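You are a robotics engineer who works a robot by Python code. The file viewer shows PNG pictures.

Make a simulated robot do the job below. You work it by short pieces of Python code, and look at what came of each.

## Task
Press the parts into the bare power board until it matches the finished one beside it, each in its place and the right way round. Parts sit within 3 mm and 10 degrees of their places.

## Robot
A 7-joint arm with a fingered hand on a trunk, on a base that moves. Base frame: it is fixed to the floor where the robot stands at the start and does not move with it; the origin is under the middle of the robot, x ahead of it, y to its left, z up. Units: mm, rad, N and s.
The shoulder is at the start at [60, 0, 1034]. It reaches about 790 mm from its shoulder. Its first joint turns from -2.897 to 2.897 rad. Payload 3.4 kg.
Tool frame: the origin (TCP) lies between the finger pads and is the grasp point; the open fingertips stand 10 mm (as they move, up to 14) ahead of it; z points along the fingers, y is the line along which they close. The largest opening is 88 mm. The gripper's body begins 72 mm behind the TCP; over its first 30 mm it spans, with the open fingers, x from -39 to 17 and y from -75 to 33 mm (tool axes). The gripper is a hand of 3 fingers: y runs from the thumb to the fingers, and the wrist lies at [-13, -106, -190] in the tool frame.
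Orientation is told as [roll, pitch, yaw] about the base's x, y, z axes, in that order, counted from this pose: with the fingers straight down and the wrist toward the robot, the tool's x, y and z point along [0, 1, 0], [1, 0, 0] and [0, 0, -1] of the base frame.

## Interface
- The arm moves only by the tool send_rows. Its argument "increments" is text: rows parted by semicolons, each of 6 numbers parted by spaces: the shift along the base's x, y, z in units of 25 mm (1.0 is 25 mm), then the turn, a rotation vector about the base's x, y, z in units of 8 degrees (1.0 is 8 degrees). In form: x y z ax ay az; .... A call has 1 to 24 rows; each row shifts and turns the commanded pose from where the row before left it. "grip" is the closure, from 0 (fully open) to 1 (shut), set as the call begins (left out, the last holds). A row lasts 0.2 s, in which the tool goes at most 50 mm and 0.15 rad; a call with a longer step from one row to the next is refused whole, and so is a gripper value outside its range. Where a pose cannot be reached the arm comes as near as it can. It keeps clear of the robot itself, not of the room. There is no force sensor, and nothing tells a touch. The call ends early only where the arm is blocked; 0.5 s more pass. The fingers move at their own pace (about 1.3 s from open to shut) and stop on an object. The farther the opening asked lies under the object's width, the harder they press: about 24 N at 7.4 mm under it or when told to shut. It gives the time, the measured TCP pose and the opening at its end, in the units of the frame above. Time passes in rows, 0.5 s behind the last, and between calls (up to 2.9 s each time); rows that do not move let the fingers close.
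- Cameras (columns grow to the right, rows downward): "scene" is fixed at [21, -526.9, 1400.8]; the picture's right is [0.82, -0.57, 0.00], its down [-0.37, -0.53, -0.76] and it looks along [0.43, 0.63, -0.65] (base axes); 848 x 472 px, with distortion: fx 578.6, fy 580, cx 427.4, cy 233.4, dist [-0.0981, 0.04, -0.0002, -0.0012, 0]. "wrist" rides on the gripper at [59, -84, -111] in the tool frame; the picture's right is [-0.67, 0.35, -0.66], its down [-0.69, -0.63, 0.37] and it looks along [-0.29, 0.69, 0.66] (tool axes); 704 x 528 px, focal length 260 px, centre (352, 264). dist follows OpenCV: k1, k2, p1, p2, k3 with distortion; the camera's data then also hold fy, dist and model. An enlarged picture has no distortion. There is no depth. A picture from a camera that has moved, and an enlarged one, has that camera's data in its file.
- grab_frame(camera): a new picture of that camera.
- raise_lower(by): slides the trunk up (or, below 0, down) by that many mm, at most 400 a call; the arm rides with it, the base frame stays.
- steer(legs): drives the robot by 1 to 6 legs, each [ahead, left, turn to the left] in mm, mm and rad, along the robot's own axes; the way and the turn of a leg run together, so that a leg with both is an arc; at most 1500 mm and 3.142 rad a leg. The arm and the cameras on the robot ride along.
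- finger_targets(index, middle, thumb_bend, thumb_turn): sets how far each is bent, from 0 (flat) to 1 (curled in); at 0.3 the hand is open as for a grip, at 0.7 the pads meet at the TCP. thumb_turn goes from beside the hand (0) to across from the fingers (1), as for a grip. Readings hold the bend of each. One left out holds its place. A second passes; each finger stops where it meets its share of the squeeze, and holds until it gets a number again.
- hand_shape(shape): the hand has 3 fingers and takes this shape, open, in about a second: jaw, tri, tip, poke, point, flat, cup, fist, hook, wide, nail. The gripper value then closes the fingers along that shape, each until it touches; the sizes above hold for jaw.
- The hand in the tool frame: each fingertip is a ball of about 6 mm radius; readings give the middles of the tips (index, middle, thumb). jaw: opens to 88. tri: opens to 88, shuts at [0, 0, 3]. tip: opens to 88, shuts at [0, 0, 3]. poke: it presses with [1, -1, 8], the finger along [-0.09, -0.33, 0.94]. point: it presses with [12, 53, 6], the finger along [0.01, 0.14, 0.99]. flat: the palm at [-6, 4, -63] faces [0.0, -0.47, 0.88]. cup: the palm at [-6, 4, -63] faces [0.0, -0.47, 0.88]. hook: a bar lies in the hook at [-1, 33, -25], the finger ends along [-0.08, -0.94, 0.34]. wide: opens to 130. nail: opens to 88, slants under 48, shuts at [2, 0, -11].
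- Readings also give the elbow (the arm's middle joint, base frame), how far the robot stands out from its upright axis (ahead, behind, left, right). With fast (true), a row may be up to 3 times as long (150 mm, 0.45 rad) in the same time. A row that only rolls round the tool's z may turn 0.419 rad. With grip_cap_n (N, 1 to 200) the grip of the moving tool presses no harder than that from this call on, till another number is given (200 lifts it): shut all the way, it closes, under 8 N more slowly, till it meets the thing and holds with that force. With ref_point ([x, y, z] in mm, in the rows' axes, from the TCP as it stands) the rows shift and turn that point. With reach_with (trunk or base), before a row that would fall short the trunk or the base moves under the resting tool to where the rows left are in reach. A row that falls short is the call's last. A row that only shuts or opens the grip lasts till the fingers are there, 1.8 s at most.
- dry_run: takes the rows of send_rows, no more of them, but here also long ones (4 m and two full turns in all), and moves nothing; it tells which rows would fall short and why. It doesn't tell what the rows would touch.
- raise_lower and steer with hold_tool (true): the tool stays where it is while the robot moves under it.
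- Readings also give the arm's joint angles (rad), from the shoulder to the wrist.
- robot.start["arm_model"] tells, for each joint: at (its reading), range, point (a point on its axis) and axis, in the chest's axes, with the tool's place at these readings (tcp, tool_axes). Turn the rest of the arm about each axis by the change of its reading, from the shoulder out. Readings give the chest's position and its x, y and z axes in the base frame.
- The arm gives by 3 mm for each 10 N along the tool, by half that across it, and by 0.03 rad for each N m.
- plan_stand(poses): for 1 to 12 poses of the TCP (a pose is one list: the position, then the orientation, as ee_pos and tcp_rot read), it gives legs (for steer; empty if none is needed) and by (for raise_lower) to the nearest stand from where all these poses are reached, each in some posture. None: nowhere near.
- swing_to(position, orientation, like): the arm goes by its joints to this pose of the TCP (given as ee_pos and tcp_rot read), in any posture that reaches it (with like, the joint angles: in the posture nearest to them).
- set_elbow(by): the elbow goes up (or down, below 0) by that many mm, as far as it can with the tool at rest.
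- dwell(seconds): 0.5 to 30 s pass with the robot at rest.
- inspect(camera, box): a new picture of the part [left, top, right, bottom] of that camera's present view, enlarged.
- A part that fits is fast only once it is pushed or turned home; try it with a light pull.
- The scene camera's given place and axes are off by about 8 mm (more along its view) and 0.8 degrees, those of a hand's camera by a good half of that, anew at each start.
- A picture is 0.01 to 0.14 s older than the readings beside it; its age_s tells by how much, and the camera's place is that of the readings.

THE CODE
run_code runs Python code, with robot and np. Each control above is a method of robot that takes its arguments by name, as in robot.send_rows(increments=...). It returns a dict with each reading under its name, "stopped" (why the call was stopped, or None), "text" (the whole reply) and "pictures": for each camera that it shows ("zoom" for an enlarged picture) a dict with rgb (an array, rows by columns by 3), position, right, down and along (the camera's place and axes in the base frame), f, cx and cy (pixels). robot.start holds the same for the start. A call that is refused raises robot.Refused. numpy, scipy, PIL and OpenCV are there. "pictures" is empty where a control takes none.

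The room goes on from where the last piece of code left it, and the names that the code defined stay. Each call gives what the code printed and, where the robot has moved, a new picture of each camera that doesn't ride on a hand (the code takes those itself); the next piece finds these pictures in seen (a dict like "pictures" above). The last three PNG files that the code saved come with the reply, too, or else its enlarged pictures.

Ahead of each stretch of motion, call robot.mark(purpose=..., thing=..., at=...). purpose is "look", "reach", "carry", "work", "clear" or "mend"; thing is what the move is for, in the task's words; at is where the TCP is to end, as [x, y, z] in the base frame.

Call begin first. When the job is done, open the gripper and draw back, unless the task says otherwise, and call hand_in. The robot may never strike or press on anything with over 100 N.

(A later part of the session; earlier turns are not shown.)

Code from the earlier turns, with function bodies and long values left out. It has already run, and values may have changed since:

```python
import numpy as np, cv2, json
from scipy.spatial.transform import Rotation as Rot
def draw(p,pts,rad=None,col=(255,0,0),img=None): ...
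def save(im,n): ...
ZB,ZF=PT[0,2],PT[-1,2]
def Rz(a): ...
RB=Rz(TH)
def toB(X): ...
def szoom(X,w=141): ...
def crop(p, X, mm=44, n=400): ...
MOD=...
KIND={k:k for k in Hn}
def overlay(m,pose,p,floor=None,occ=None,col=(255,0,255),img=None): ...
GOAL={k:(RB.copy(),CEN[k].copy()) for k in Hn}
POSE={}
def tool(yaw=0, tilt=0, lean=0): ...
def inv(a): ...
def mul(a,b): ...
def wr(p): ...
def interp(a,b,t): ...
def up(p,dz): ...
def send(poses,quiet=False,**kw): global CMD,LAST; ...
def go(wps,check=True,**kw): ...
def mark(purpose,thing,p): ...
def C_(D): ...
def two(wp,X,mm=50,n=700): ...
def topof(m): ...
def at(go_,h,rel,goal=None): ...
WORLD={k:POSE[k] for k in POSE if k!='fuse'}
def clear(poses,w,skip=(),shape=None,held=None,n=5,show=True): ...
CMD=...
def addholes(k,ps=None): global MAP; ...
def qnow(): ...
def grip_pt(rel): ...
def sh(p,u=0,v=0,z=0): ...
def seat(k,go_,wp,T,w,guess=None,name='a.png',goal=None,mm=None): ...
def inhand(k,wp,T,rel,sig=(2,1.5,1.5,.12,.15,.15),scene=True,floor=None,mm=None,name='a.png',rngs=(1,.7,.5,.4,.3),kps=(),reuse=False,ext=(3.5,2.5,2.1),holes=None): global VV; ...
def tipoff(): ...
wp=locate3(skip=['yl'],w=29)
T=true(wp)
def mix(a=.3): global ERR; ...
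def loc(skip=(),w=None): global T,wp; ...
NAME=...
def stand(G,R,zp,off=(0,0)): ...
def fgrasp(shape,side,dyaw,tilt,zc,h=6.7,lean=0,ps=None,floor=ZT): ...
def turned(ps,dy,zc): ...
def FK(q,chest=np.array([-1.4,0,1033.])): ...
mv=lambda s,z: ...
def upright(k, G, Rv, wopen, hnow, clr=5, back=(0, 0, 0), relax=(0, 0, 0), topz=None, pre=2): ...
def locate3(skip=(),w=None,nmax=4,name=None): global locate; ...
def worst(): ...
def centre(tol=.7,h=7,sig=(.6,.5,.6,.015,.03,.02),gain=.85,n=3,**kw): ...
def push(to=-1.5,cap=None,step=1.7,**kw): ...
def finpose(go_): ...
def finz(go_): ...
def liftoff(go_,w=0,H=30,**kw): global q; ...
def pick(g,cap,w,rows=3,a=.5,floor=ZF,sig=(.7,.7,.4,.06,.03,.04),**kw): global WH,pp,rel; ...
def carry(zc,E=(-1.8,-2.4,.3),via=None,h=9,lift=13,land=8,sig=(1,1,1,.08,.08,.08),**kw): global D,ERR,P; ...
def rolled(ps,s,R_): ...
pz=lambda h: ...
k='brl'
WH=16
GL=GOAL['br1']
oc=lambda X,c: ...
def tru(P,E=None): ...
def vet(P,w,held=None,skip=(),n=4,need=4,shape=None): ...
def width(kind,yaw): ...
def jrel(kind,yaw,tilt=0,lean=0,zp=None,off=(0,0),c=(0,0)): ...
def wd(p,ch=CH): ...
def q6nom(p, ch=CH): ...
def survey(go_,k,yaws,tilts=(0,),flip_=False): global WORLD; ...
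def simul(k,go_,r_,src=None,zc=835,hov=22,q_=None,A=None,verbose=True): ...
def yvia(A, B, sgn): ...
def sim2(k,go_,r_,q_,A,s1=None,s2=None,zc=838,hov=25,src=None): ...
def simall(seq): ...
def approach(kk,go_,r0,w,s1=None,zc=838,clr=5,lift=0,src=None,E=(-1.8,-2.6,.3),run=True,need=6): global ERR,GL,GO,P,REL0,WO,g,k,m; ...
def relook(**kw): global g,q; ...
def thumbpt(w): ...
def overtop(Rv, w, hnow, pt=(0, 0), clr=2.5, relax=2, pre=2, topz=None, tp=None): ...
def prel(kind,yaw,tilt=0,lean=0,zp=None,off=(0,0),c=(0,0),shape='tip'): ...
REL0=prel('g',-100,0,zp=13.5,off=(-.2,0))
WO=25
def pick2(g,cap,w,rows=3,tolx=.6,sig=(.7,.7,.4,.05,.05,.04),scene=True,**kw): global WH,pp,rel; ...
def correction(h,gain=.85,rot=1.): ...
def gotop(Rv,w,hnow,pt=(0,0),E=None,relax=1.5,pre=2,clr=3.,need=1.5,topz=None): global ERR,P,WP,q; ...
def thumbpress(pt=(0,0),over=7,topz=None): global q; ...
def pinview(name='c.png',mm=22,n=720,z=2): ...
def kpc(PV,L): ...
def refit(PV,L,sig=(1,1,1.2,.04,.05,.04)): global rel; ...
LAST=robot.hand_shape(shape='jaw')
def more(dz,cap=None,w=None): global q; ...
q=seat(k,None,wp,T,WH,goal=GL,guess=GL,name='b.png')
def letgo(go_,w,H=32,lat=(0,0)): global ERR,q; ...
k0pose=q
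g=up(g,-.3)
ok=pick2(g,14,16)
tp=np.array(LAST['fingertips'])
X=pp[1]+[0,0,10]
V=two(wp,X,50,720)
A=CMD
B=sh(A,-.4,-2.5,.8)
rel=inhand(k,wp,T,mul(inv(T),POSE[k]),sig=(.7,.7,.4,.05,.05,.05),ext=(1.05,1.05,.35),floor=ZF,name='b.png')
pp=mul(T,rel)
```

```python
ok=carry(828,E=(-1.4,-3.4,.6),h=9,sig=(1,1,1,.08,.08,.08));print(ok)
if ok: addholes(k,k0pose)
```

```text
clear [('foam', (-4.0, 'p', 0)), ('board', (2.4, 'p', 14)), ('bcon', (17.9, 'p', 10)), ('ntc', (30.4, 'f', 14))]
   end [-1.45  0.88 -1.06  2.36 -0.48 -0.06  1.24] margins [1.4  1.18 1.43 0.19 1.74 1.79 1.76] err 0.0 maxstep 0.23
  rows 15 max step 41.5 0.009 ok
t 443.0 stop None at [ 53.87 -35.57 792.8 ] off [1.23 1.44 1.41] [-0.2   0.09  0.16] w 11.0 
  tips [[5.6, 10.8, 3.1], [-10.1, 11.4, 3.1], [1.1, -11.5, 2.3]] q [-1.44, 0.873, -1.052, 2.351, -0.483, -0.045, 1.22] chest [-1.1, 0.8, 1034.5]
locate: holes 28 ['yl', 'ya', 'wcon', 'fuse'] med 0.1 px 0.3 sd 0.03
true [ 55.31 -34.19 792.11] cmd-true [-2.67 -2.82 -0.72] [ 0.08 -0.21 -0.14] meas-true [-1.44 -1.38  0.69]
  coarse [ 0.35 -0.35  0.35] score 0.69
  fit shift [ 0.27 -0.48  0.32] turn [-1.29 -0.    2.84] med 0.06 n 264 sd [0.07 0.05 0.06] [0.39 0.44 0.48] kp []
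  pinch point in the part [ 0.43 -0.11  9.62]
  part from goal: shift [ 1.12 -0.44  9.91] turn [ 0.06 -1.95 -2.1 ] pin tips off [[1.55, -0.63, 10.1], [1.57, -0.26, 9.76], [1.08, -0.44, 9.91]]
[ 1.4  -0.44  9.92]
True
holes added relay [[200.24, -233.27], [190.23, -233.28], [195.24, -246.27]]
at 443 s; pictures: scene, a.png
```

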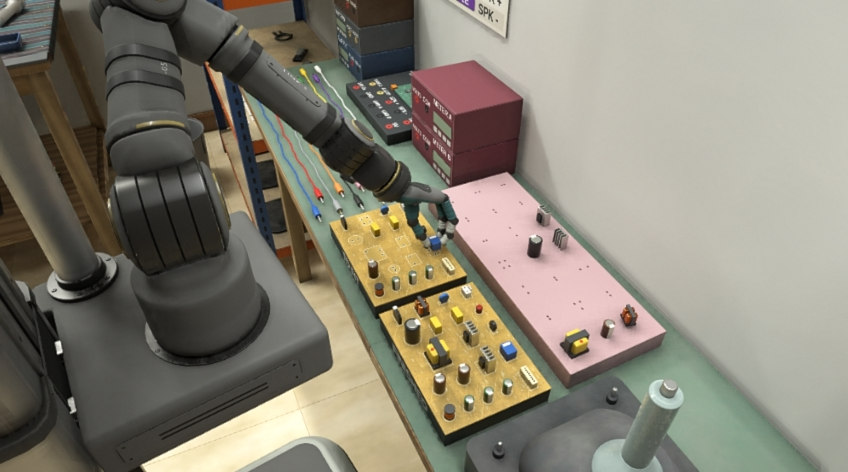

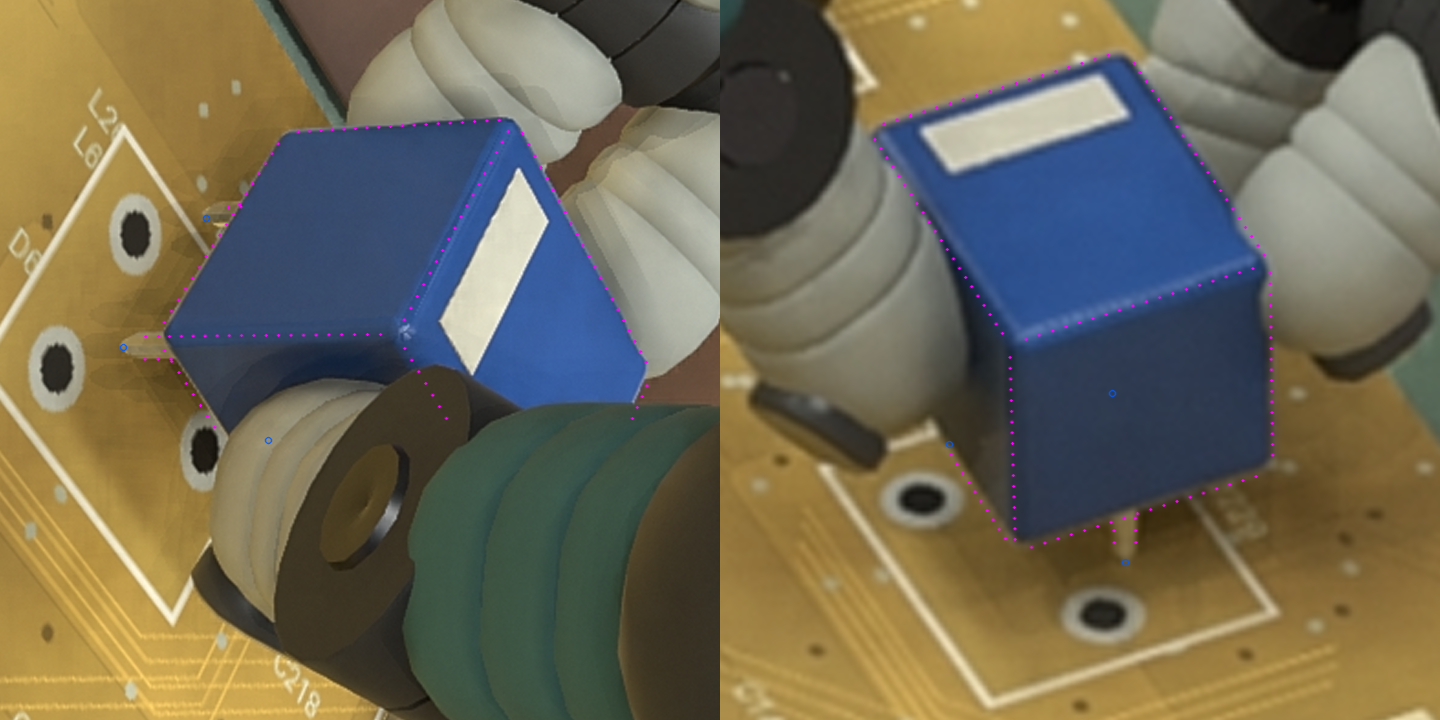

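```python
def push(to=-1.5,cap=None,step=1.7,f=.7):
    global q
    o=tipoff();mark('work',NAME[k],at(None,0,rel,GL));a=sh(CMD,-o[0]*f,-o[1]*f,0);n=int(np.ceil((o[2]-to)/step))
    send([up(a,-z) for z in np.linspace(0,o[2]-to,n+1)[1:]],**({'grip_cap_n':cap} if cap else {}))
    loc([k]);pp=mul(T,rel);h=max((pp[1]-GL[1])[2],0);print('  by the hand',h.__round__(2));q=seat(k,None,wp,T,WH,goal=GL,guess=up(GL,h+.3),name='a.png')
o=centre(tol=.65,sig=(.6,.5,.6,.03,.03,.04))
if worst()<.75:
    print(finz('relay'));push(-5,cap=16)
```

```text
locate: holes 27 ['yl', 'ya', 'wcon', 'fuse'] med 0.08 px 0.35 sd 0.03
true [ 54.67 -33.25 789.79] cmd-true [-2.86 -3.38 -1.32] [0.1  0.01 0.45] meas-true [ 0.04  0.14 -0.89]
  fit shift [ 0.01  0.05 -0.05] turn [ 0.35 -0.27  0.31] med 0.06 n 263 sd [0.06 0.05 0.06] [0.38 0.42 0.45] kp []
  pinch point in the part [ 0.39 -0.13  9.58]
  part from goal: shift [0.35 0.47 7.65] turn [-0.26 -0.79 -1.01] pin tips off [[0.55, 0.35, 7.69], [0.55, 0.52, 7.55], [0.32, 0.44, 7.68]]
   tips [0.47 0.44 7.64] worst 0.76
locate: holes 23 ['yl', 'ya', 'wcon', 'fuse'] med 0.09 px 0.33 sd 0.03
true [ 54.49 -33.42 789.14] cmd-true [-3.08 -3.59 -1.31] [ 0.1  -0.25  0.07] meas-true [-0.44 -0.    0.66]
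  fit shift [-0.24 -0.21 -0.16] turn [-0.62 -1.14 -0.43] med 0.06 n 255 sd [0.07 0.06 0.07] [0.43 0.43 0.48] kp []
  pinch point in the part [0.58 0.06 9.35]
  part from goal: shift [ 0.01 -0.08  7.22] turn [-1.38 -1.04 -0.03] pin tips off [[0.12, -0.22, 7.16], [0.12, -0.22, 6.98], [0.11, -0.22, 7.38]]
   tips [ 0.12 -0.22  7.17] worst 0.26
-0.03
t 445.6 stop None at [ 53.45 -33.51 781.  ] off [2.13 3.34 5.34] [ 0.03 -0.1  -0.27] w 11.7 
  tips [[3.5, 10.6, 3.7], [-8.6, 11.1, 3.4], [-0.5, -12.4, 1.9]] q [-1.414, 0.904, -1.023, 2.347, -0.478, -0.093, 1.211] chest [-1.4, 1.1, 1034.4]
locate: holes 20 ['yl', 'ya', 'wcon', 'fuse'] med 0.08 px 0.36 sd 0.03
true [ 53.78 -33.53 781.01] cmd-true [-2.46 -3.32 -5.35]
  by the hand 0
  coarse [-0.01 -0.01 -0.35] score 0.75
  SEAT relay shift [-0.07 -0.27 -0.18] turn [-0.53 -0.08 -0.58]
at 446 s; pictures: scene, b.png, a.png
```

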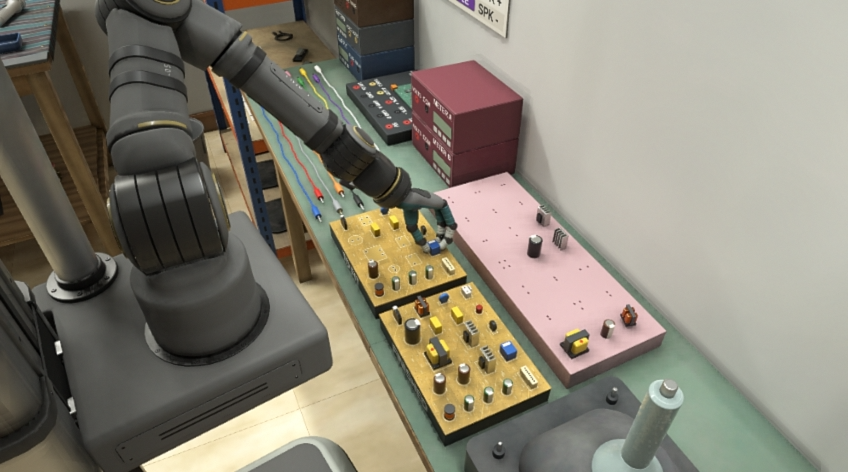

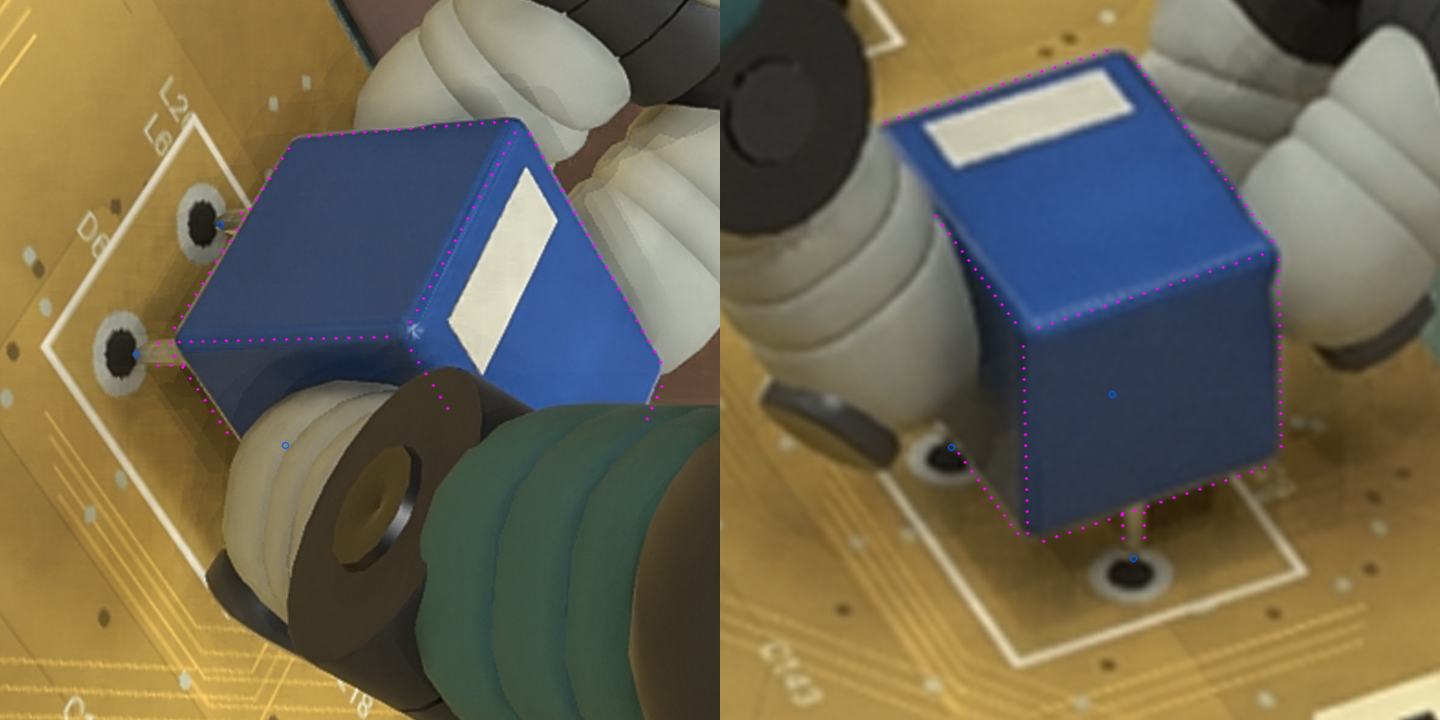

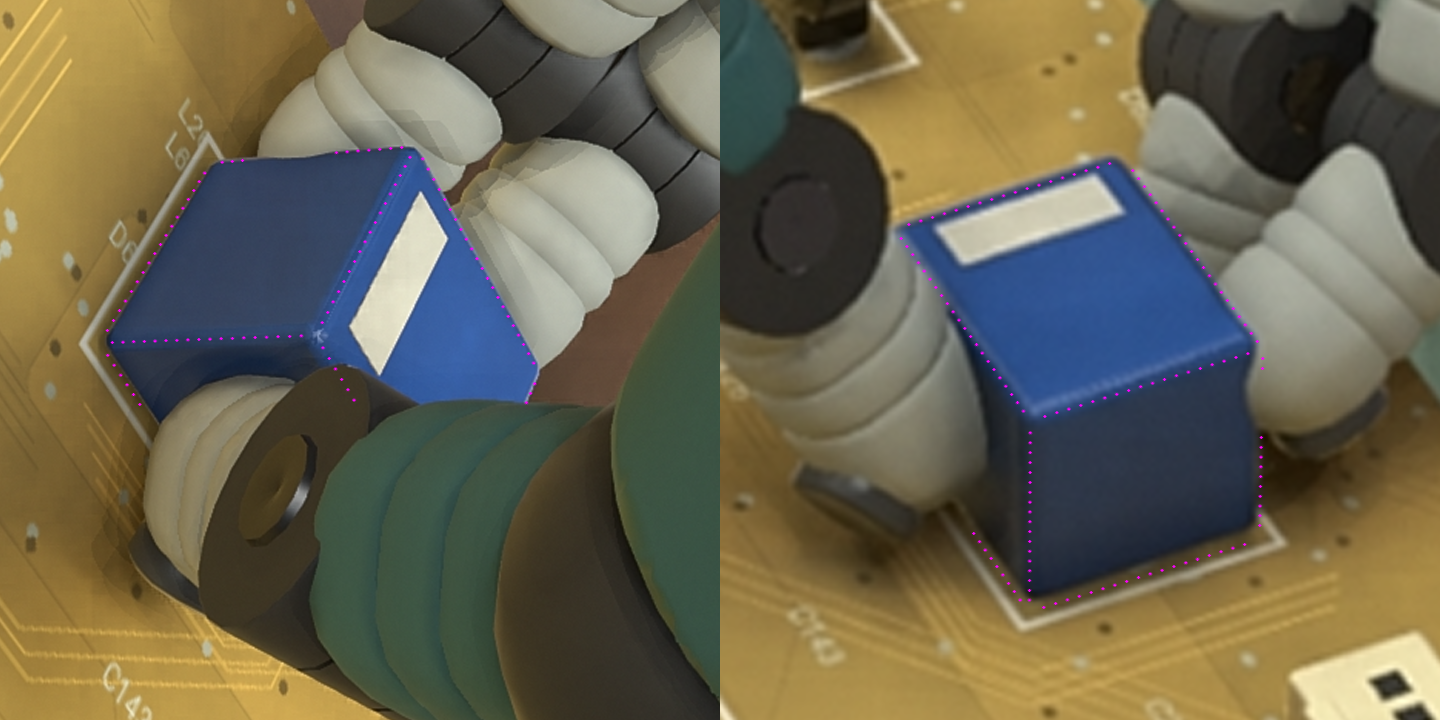

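```python
letgo('relay',26,H=22)
def compare(go_,name='c.png',mm=None):
    G=GOAL[go_];m_=MOD[KIND[go_]];mm=mm or max(topof(m_)+22,40);o=[]
    for Gx in(G,finpose(go_)):
        X=Gx[1]+[0,0,topof(m_)/2];c=crop(szoom(X),X,mm,720);o.append(overlay(m_,Gx,c,ZB,None))
    save(np.hstack(o),name)
compare('relay')
```

```text
[('board', (0.3, 'f', 0)), ('relay', (3.8, 'f', 0)), ('bcon', (21.8, 'f', 0)), ('foam', (27.7, 'f', 0))]
locate: holes 23 ['yl', 'ya', 'wcon', 'fuse'] med 0.08 px 0.31 sd 0.03
true [ 52.27 -33.48 802.75] cmd-true [-0.95 -3.37  0.06]
  coarse [-0.01 -0.01 -0.7 ] score 0.8
  SEAT relay shift [-0.   -0.19  0.12] turn [-1.15 -1.64 -1.19]
  finished board reads -0.03 NOT SEATED
at 449 s; pictures: scene, b.png, c.png
```

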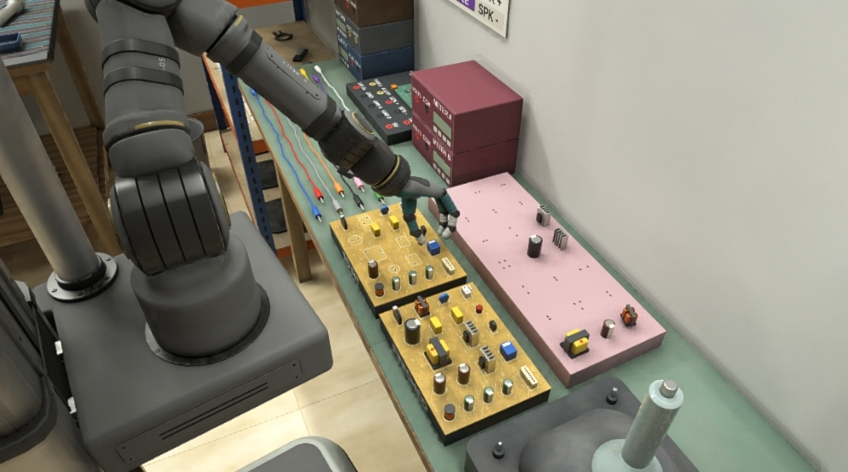

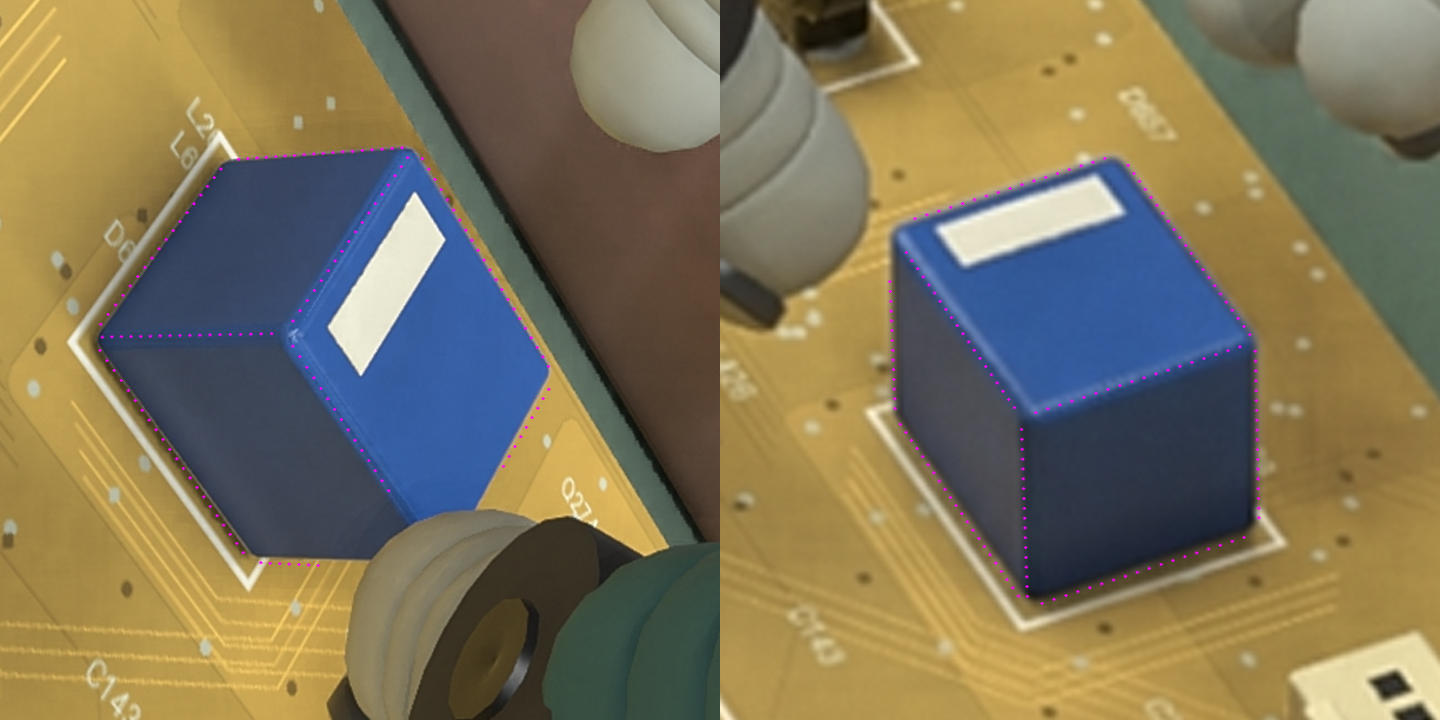

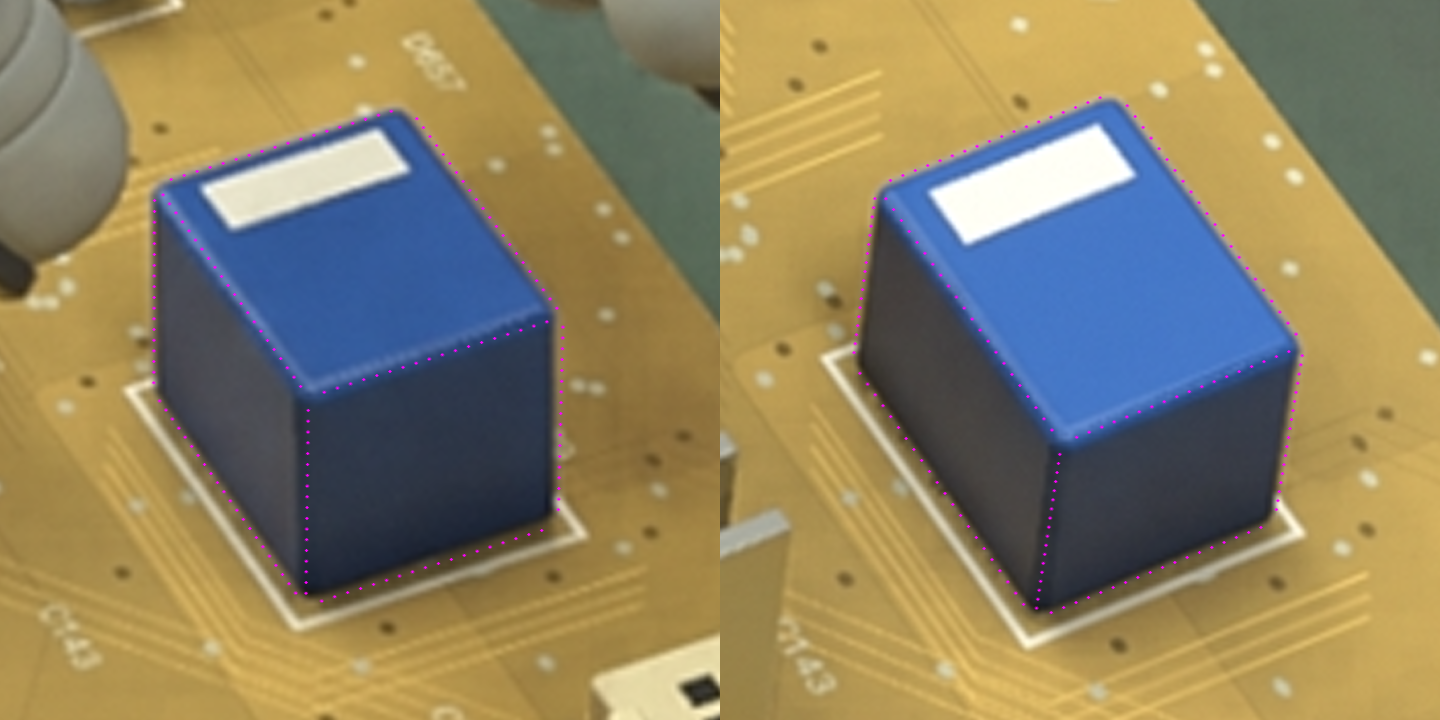

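```python
Rv=tool(0,15);WP=26;mix(.7);pt=(1.5,-1.5)
X=GL[1]+GL[0]@np.array([pt[0],pt[1],16+6.3+3.5]);B=C_((Rv,X-Rv@thumbpt(WP)));P=[interp(CMD,B,t) for t in(.15,.45,.8,1)]
if vet(P,26,need=2):
    mark('reach',NAME[k],B);send(P);loc([k],26);print((T[1]+T[0]@thumbpt(WP)-GL[1])@RB)
    thumbpress(pt=pt,over=7.5);liftoff('relay',26,H=26);compare('relay')
```

```text
clear [('relay', (2.8, 'f', 3)), ('board', (19.0, 'f', 3)), ('foam', (21.0, 'f', 3)), ('bcon', (26.7, 'f', 3))]
   end [-1.25  0.74 -0.99  2.3  -0.55 -0.05  1.15] margins [1.44 1.26 1.49 0.19 2.32 1.95 1.84] err 0.0 maxstep 0.07
  rows 4 max step 8.0 0.034 ok
t 450.4 stop None at [ 76.16 -36.37 799.4 ] off [2.37 3.46 0.39] [-0.05 -0.16  0.04] w 27.1 
  tips [[5.3, 19.4, 2.9], [-9.8, 18.6, 2.7], [0.2, -18.2, 2.1]] q [-1.25, 0.735, -0.983, 2.292, -0.539, -0.033, 1.145] chest [-0.6, 1.9, 1034.9]
locate: holes 23 ['ya', 'fuse', 'ntc', 'gl'] med 0.08 px 0.27 sd 0.04
true [ 75.65 -35.69 800.25] cmd-true [-1.86 -4.14 -1.24]
[ 2.43 -0.28 27.14]
t 452.1 stop None at [ 73.71 -36.24 794.6 ] off [0.85 4.8  7.93] [ 0.24  0.24 -0.13] w 27.2 
  tips [[5.3, 19.4, 2.9], [-9.8, 18.6, 2.7], [-2.0, -17.9, 2.4]] q [-1.23, 0.747, -0.963, 2.288, -0.534, -0.044, 1.148] chest [-1.4, 0.8, 1033.8]
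locate: holes 22 ['ya', 'fuse', 'ntc', 'gl'] med 0.08 px 0.29 sd 0.03
true [ 73.61 -35.76 794.97] cmd-true [-0.76 -5.29 -8.29]
  thumb over goal [ 0.39 -0.3  21.92]
  coarse [-0.01 -0.01 -0.7 ] score 0.8
  SEAT relay shift [ 0.15 -0.04  0.1 ] turn [ 0.47 -1.84 -0.51]
locate: holes 22 ['ya', 'ntc', 'gl', 'bcon'] med 0.08 px 0.32 sd 0.04
true [ 73.47 -37.54 812.05] cmd-true [-0.62 -3.5   0.62]
  coarse [-0.01 -0.01  0.  ] score 0.85
  SEAT relay shift [ 0.22 -0.15 -0.08] turn [-0.58 -1.76 -0.33]
  finished board reads -0.03 seated
at 454 s; pictures: scene, b.png, c.png
```

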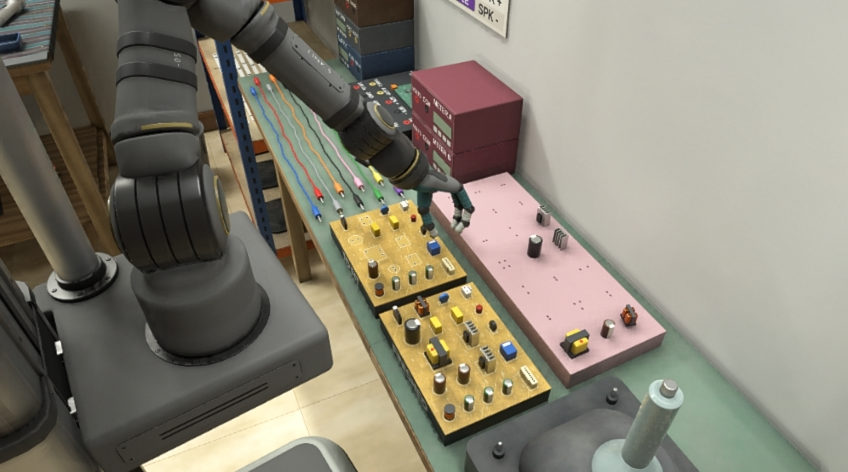

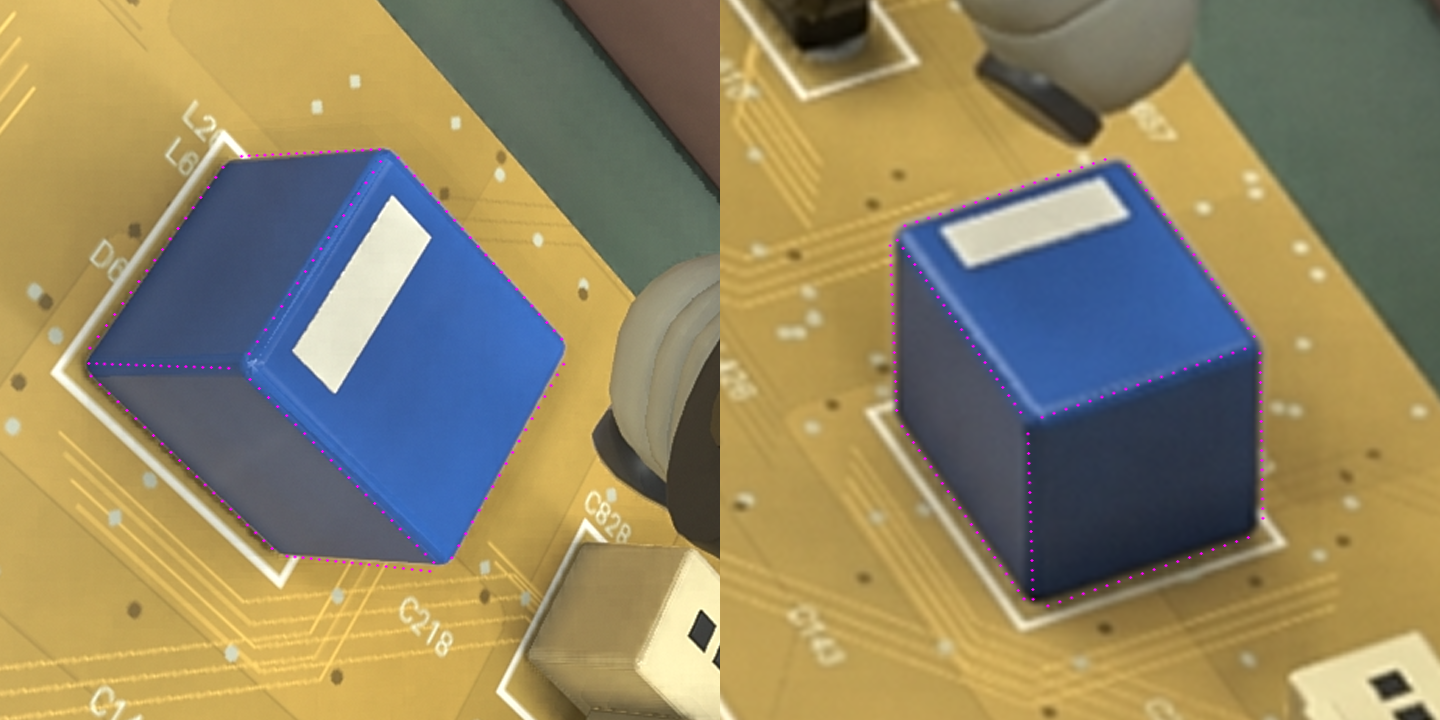

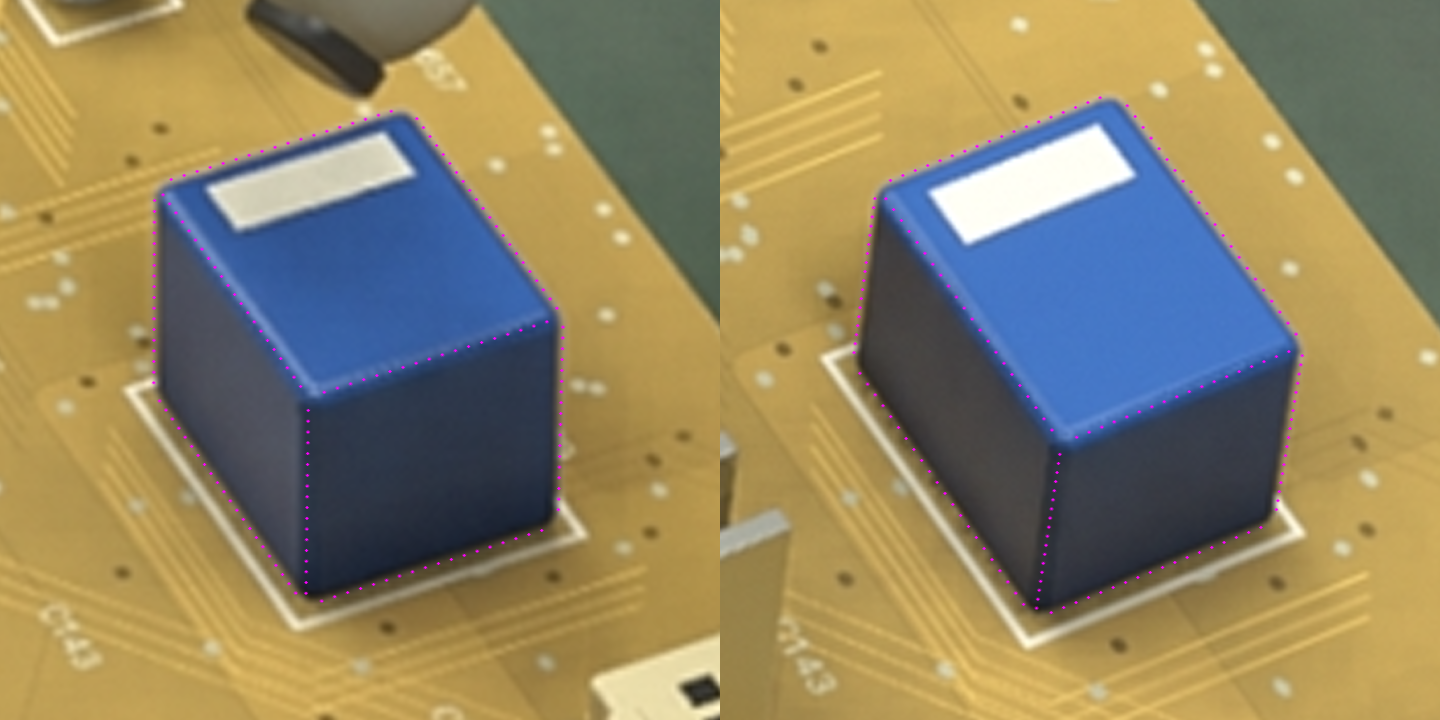

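```python
o=[]
for kk in('choke','trafo'):
    row=[]
    for Gx,fl in((POSE[kk],ZF),(finpose(kk),ZB)):
        X=Gx[1]+[0,0,10];c=crop(szoom(X),X,56,700);row.append(overlay(MOD[kk],Gx,c,fl,None))
    o.append(np.hstack(row))
save(np.vstack(o),'c.png');print(toB(POSE['choke'][1]),np.degrees(Rot.from_matrix(RB.T@POSE['choke'][0]).as_rotvec()))
```

```text
[ 236.98 -297.66  781.25] [  0.09  -1.16 -18.58]
at 454 s; pictures: c.png
```

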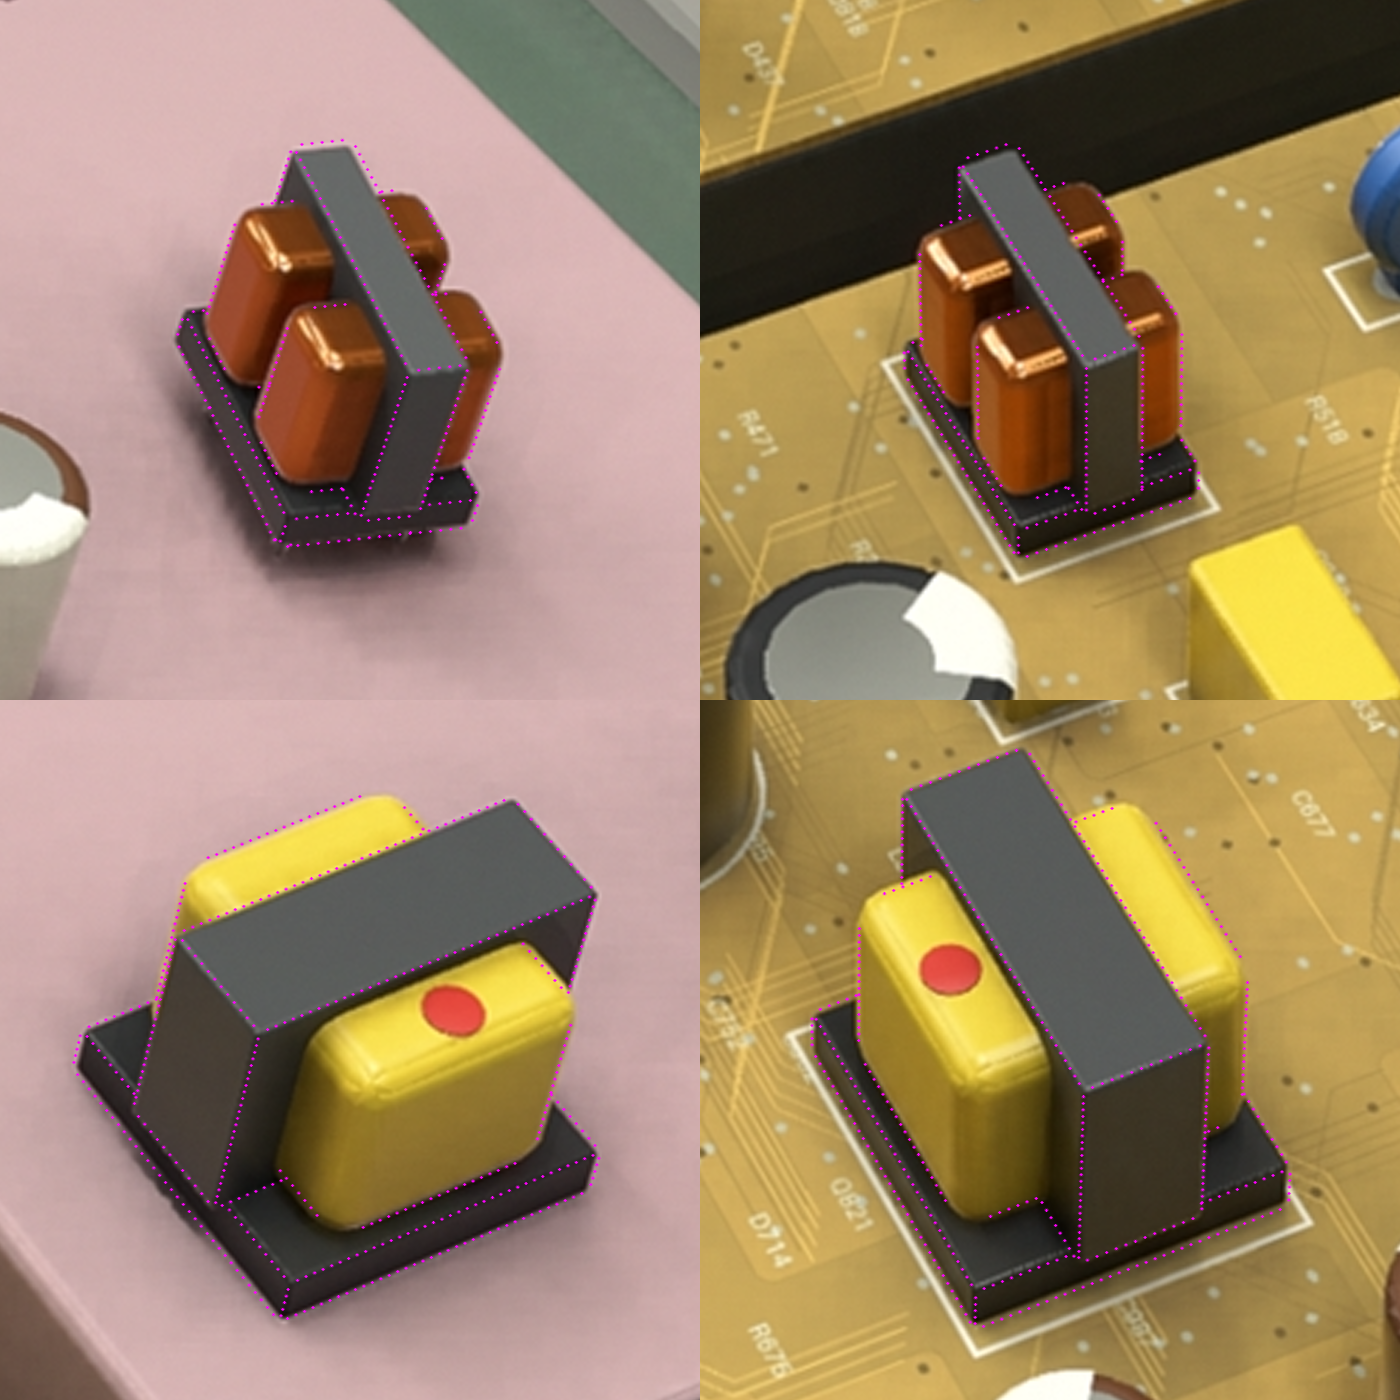

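```python
r0=jrel('choke',0,16,zp=12.5,off=(0,-.7))
sim2('choke','choke',r0,qnow(),CMD);clear(mul(GOAL['choke'],inv(r0)),24,n=4)
approach('choke','choke',r0,28,zc=838,E=(-1.0,-3.2,.5))
```

```text
choke
    rows 14 end [ 0.1   0.87 -0.35  1.55 -0.62  0.16  0.73] travel 4.5 maxstep 0.20 min|q6| 0.03 margin 0.25
    rows 20 end [-1.64  0.71 -0.86  2.23 -0.52  0.36  1.49] travel 5.6 maxstep 0.22 min|q6| 0.10 margin 0.25
  clear [('bdisc', (3.7, 'f', 0)), ('board', (5.1, 'f', 0)), ('rect', (8.1, 'f', 0)), ('ya', (17.9, 'f', 0))]
  clear [('choke', (12.6, 'f', 12)), ('bra', (17.8, 'f', 12)), ('relay', (29.1, 'f', 0)), ('foam', (33.1, 'f', 12))]
   end [ 0.14  0.8  -0.31  1.56 -0.63  0.21  0.69] margins [1.61 1.26 1.52 0.25 2.18 1.78 1.92] err 0.0 maxstep 0.21
  rows 13 max step 38.2 0.041 ok
t 456.7 stop None at [ 238.96 -297.14  819.7 ] off [1.91 1.85 1.05] [-0.27 -0.17 -0.01] w 28.5 
  tips [[5.0, 19.6, 3.8], [-10.3, 20.4, 3.0], [-0.2, -20.9, 1.5]] q [0.147, 0.805, -0.283, 1.559, -0.717, 0.22, 0.768] chest [-0.1, 1.0, 1032.8]
locate: holes 7 ['bra'] med 0.05 px 0.23 sd 0.17
true [ 238.54 -296.23  819.16] cmd-true [-1.49 -2.76 -0.5 ]
  fit shift [-0.12  0.01  0.31] turn [-1.27 -0.74  0.54] med 0.11 n 553 sd [0.04 0.05 0.06] [0.33 0.24 0.23] kp []
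  moved [ 0.07 -0.15  0.32] [-0.78 -1.24  0.56] at [ 237.   -297.82  781.57]
  clear [('choke', (4.4, 'f', 1)), ('bra', (10.2, 'f', 1)), ('foam', (10.8, 'f', 1)), ('wall', (43.4, 'f', 0))]
at 457 s; pictures: scene, a.png
```

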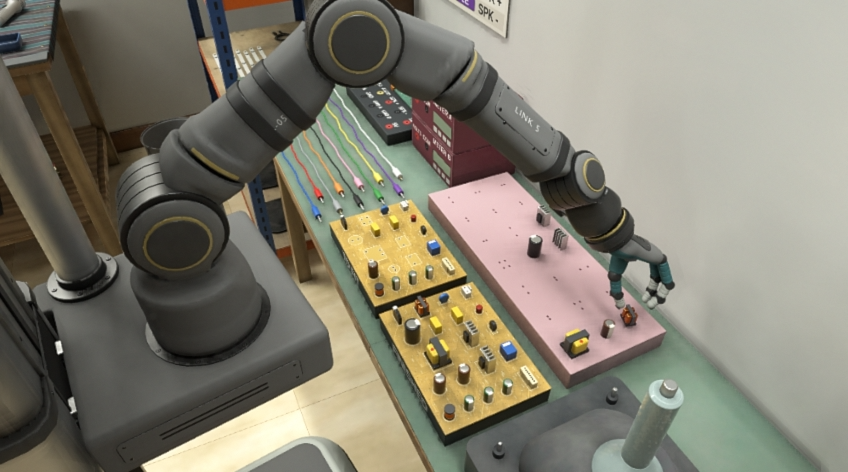

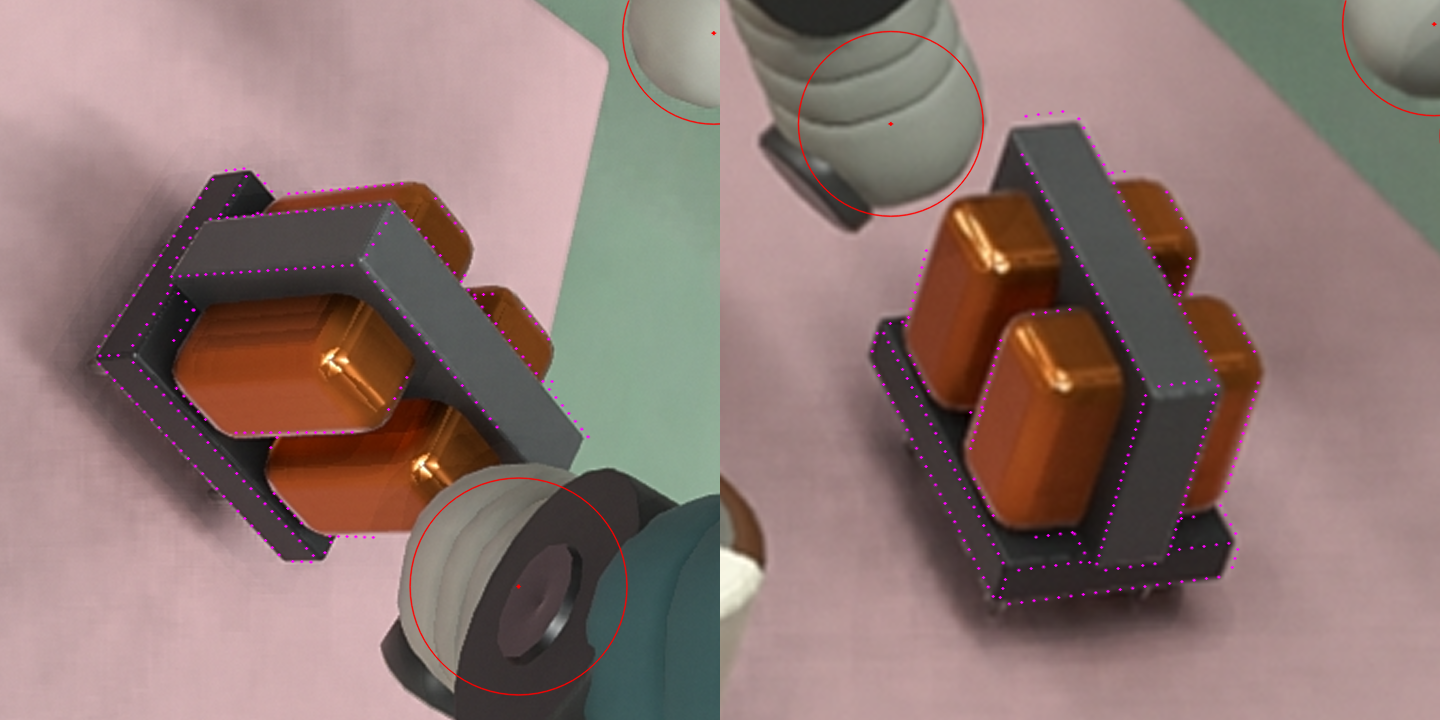

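```python
def level(p):
    y=np.arctan2(p[0][1,0],p[0][0,0]);c=p[1]+p[0][:,2]*8;return Rz(y),np.array([c[0],c[1],p[1][2]])
def pick2(g,cap,w,rows=3,sig=(.7,.7,.4,.05,.05,.04),scene=True,gain=.7,**kw):
    global rel,WH,pp
    mix(.5);go([(C_(up(g,1.5)),7)],quiet=True);loc([k],WO);o=T[1]-g[1];print('  off before',o@RB)
    d=-o*gain*(np.linalg.norm(o[:2])>.35);d[2]=-o[2]*.85;B=(CMD[0],CMD[1]+d)
    send([B]*rows,grip=1,grip_cap_n=cap)
    WH=w;WORLD.pop(k);loc();o=(T[1]-g[1])@g[0];print('  off',o)
    rel=inhand(k,wp,T,mul(inv(T),POSE[k]),sig=sig,ext=(1.05,1.05,.35),floor=ZF,name='b.png',scene=scene,**kw);grip_pt(rel);pp=mul(T,rel);print('  ',toB(pp[1]),np.degrees(Rot.from_matrix(POSE[k][0].T@pp[0]).as_rotvec()))
    print('  tips in part',((np.array(LAST['fingertips'])-rel[1])@rel[0]).round(1).tolist());return np.abs(o).max()<2.8
q=level(q);POSE[k]=q;WORLD[k]=q;g=mul(q,inv(REL0))
ok=pick2(g,12,15.6,sig=(1,1,.5,.07,.07,.07));print(ok)
```

```text
locate: holes 6 ['bra'] med 0.07 px 0.23 sd 0.13
true [ 237.03 -295.48  798.14] cmd-true [-0.18 -2.54 -0.49]
  off before [-1.01  0.31  1.89]
t 459.0 stop None at [ 238.42 -295.6   796.3 ] off [0.86 2.63 0.26] [0.04 0.01 0.19] w 13.7 
  tips [[4.6, 11.5, 2.6], [-10.2, 11.5, 3.3], [-0.1, -14.1, 2.7]] q [0.168, 0.864, -0.262, 1.527, -0.712, 0.206, 0.752] chest [-0.1, 0.9, 1032.8]
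locate: holes 6 ['bra'] med 0.1 px 0.24 sd 0.13
true [ 238.35 -295.48  796.34] cmd-true [-0.79 -2.75 -0.3 ]
  off [ 0.35  0.2  -0.19]
  coarse [ 0.35 -0.7   0.  ] score 0.52
  fit shift [-0.14 -0.5  -0.02] turn [-1.39 -1.72  3.8 ] med 0.08 n 425 sd [0.06 0.04 0.07] [0.24 0.4  0.28] kp []
  pinch point in the part [ 1.39  0.55 12.51]
   [ 236.55 -298.1   781.62] [-1.72 -2.39 -3.27]
  tips in part [[12.4, 7.2, 10.6], [13.5, -7.3, 13.5], [-12.8, 1.0, 12.8]]
True
at 459 s; pictures: scene, b.png
```

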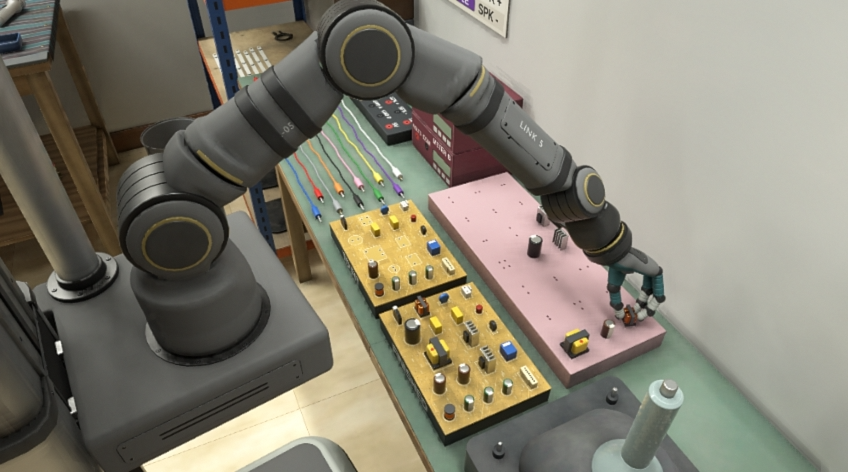

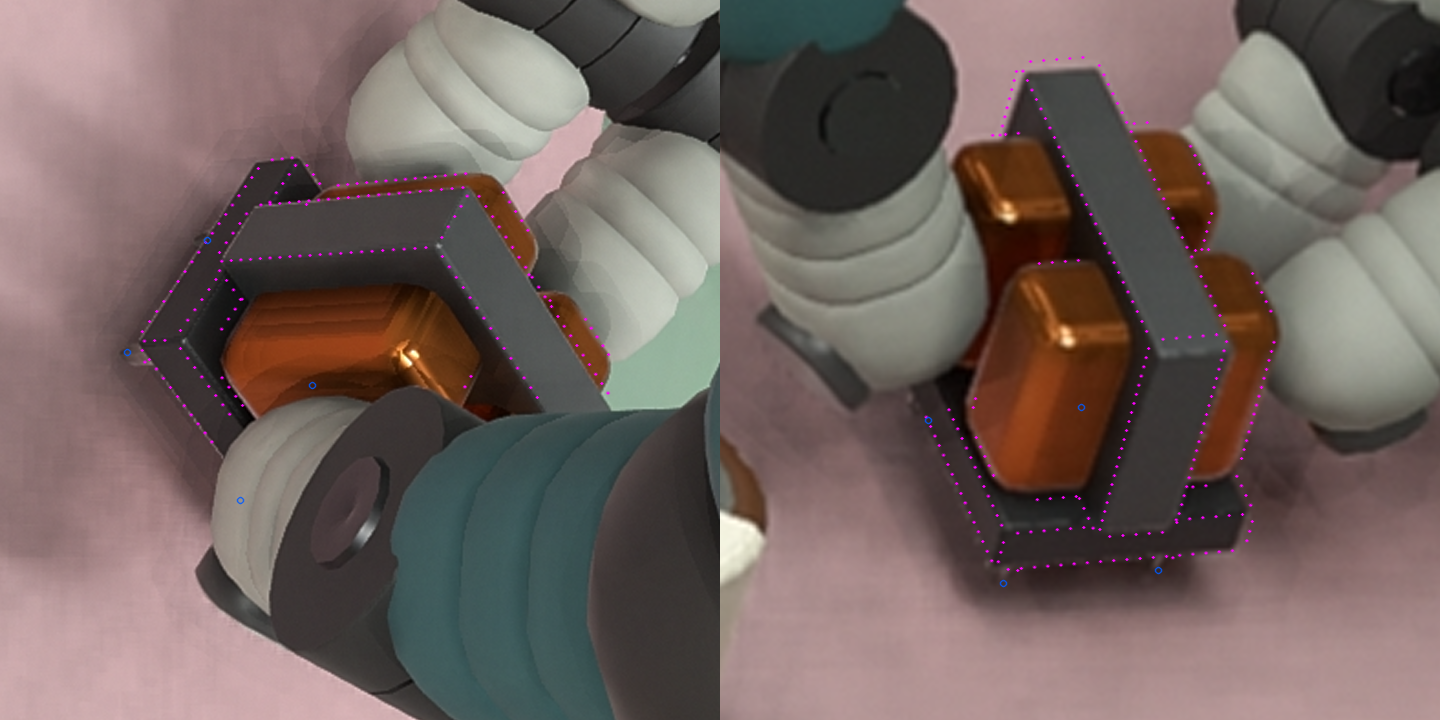

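```python
ok=carry(832,E=(-1.6,-3.3,.6),h=9,lift=10,sig=(1,1,1,.08,.08,.08));print(ok)
```

```text
clear [('foam', (-0.0, 'p', 0)), ('board', (2.4, 'p', 19)), ('bdisc', (11.5, 'f', 19)), ('yl', (12.2, 'p', 15))]
   end [-1.53  0.6  -0.78  2.27 -0.74  0.32  1.59] margins [1.32 1.21 1.63 0.23 1.99 1.65 1.42] err 0.0 maxstep 0.22
  rows 20 max step 41.9 0.034 ok
t 463.2 stop None at [-17.07  89.35 795.  ] off [0.94 3.58 0.12] [ 0.14  0.1  -0.08] w 13.7 
  tips [[4.6, 11.5, 2.6], [-9.0, 11.1, 3.5], [-0.4, -11.7, 2.1]] q [-1.531, 0.607, -0.782, 2.255, -0.707, 0.316, 1.555] chest [-1.5, 1.4, 1034.4]
locate: holes 29 ['rect', 'brl', 'wcon', 'gb'] med 0.11 px 0.19 sd 0.07
true [-16.48  89.46 796.47] cmd-true [-1.53 -3.69 -1.6 ] [-0.07 -0.11  0.04] meas-true [-0.59 -0.11 -1.47]
  coarse [ 0.   1.4 -0.7] score 0.58
  fit shift [ 0.03  1.45 -0.59] turn [1.7  2.19 0.74] med 0.07 n 448 sd [0.06 0.04 0.05] [0.21 0.41 0.28] kp []
  pinch point in the part [-0.05  0.24 11.97]
  part from goal: shift [ 1.    1.15 11.73] turn [ 2.11  1.71 -1.26] pin tips off [[0.98, 1.26, 11.84], [0.67, 1.28, 11.33], [0.99, 1.48, 12.14], [0.67, 1.49, 11.63]]
[ 0.83  1.38 11.74]
True
at 463 s; pictures: scene, a.png
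```

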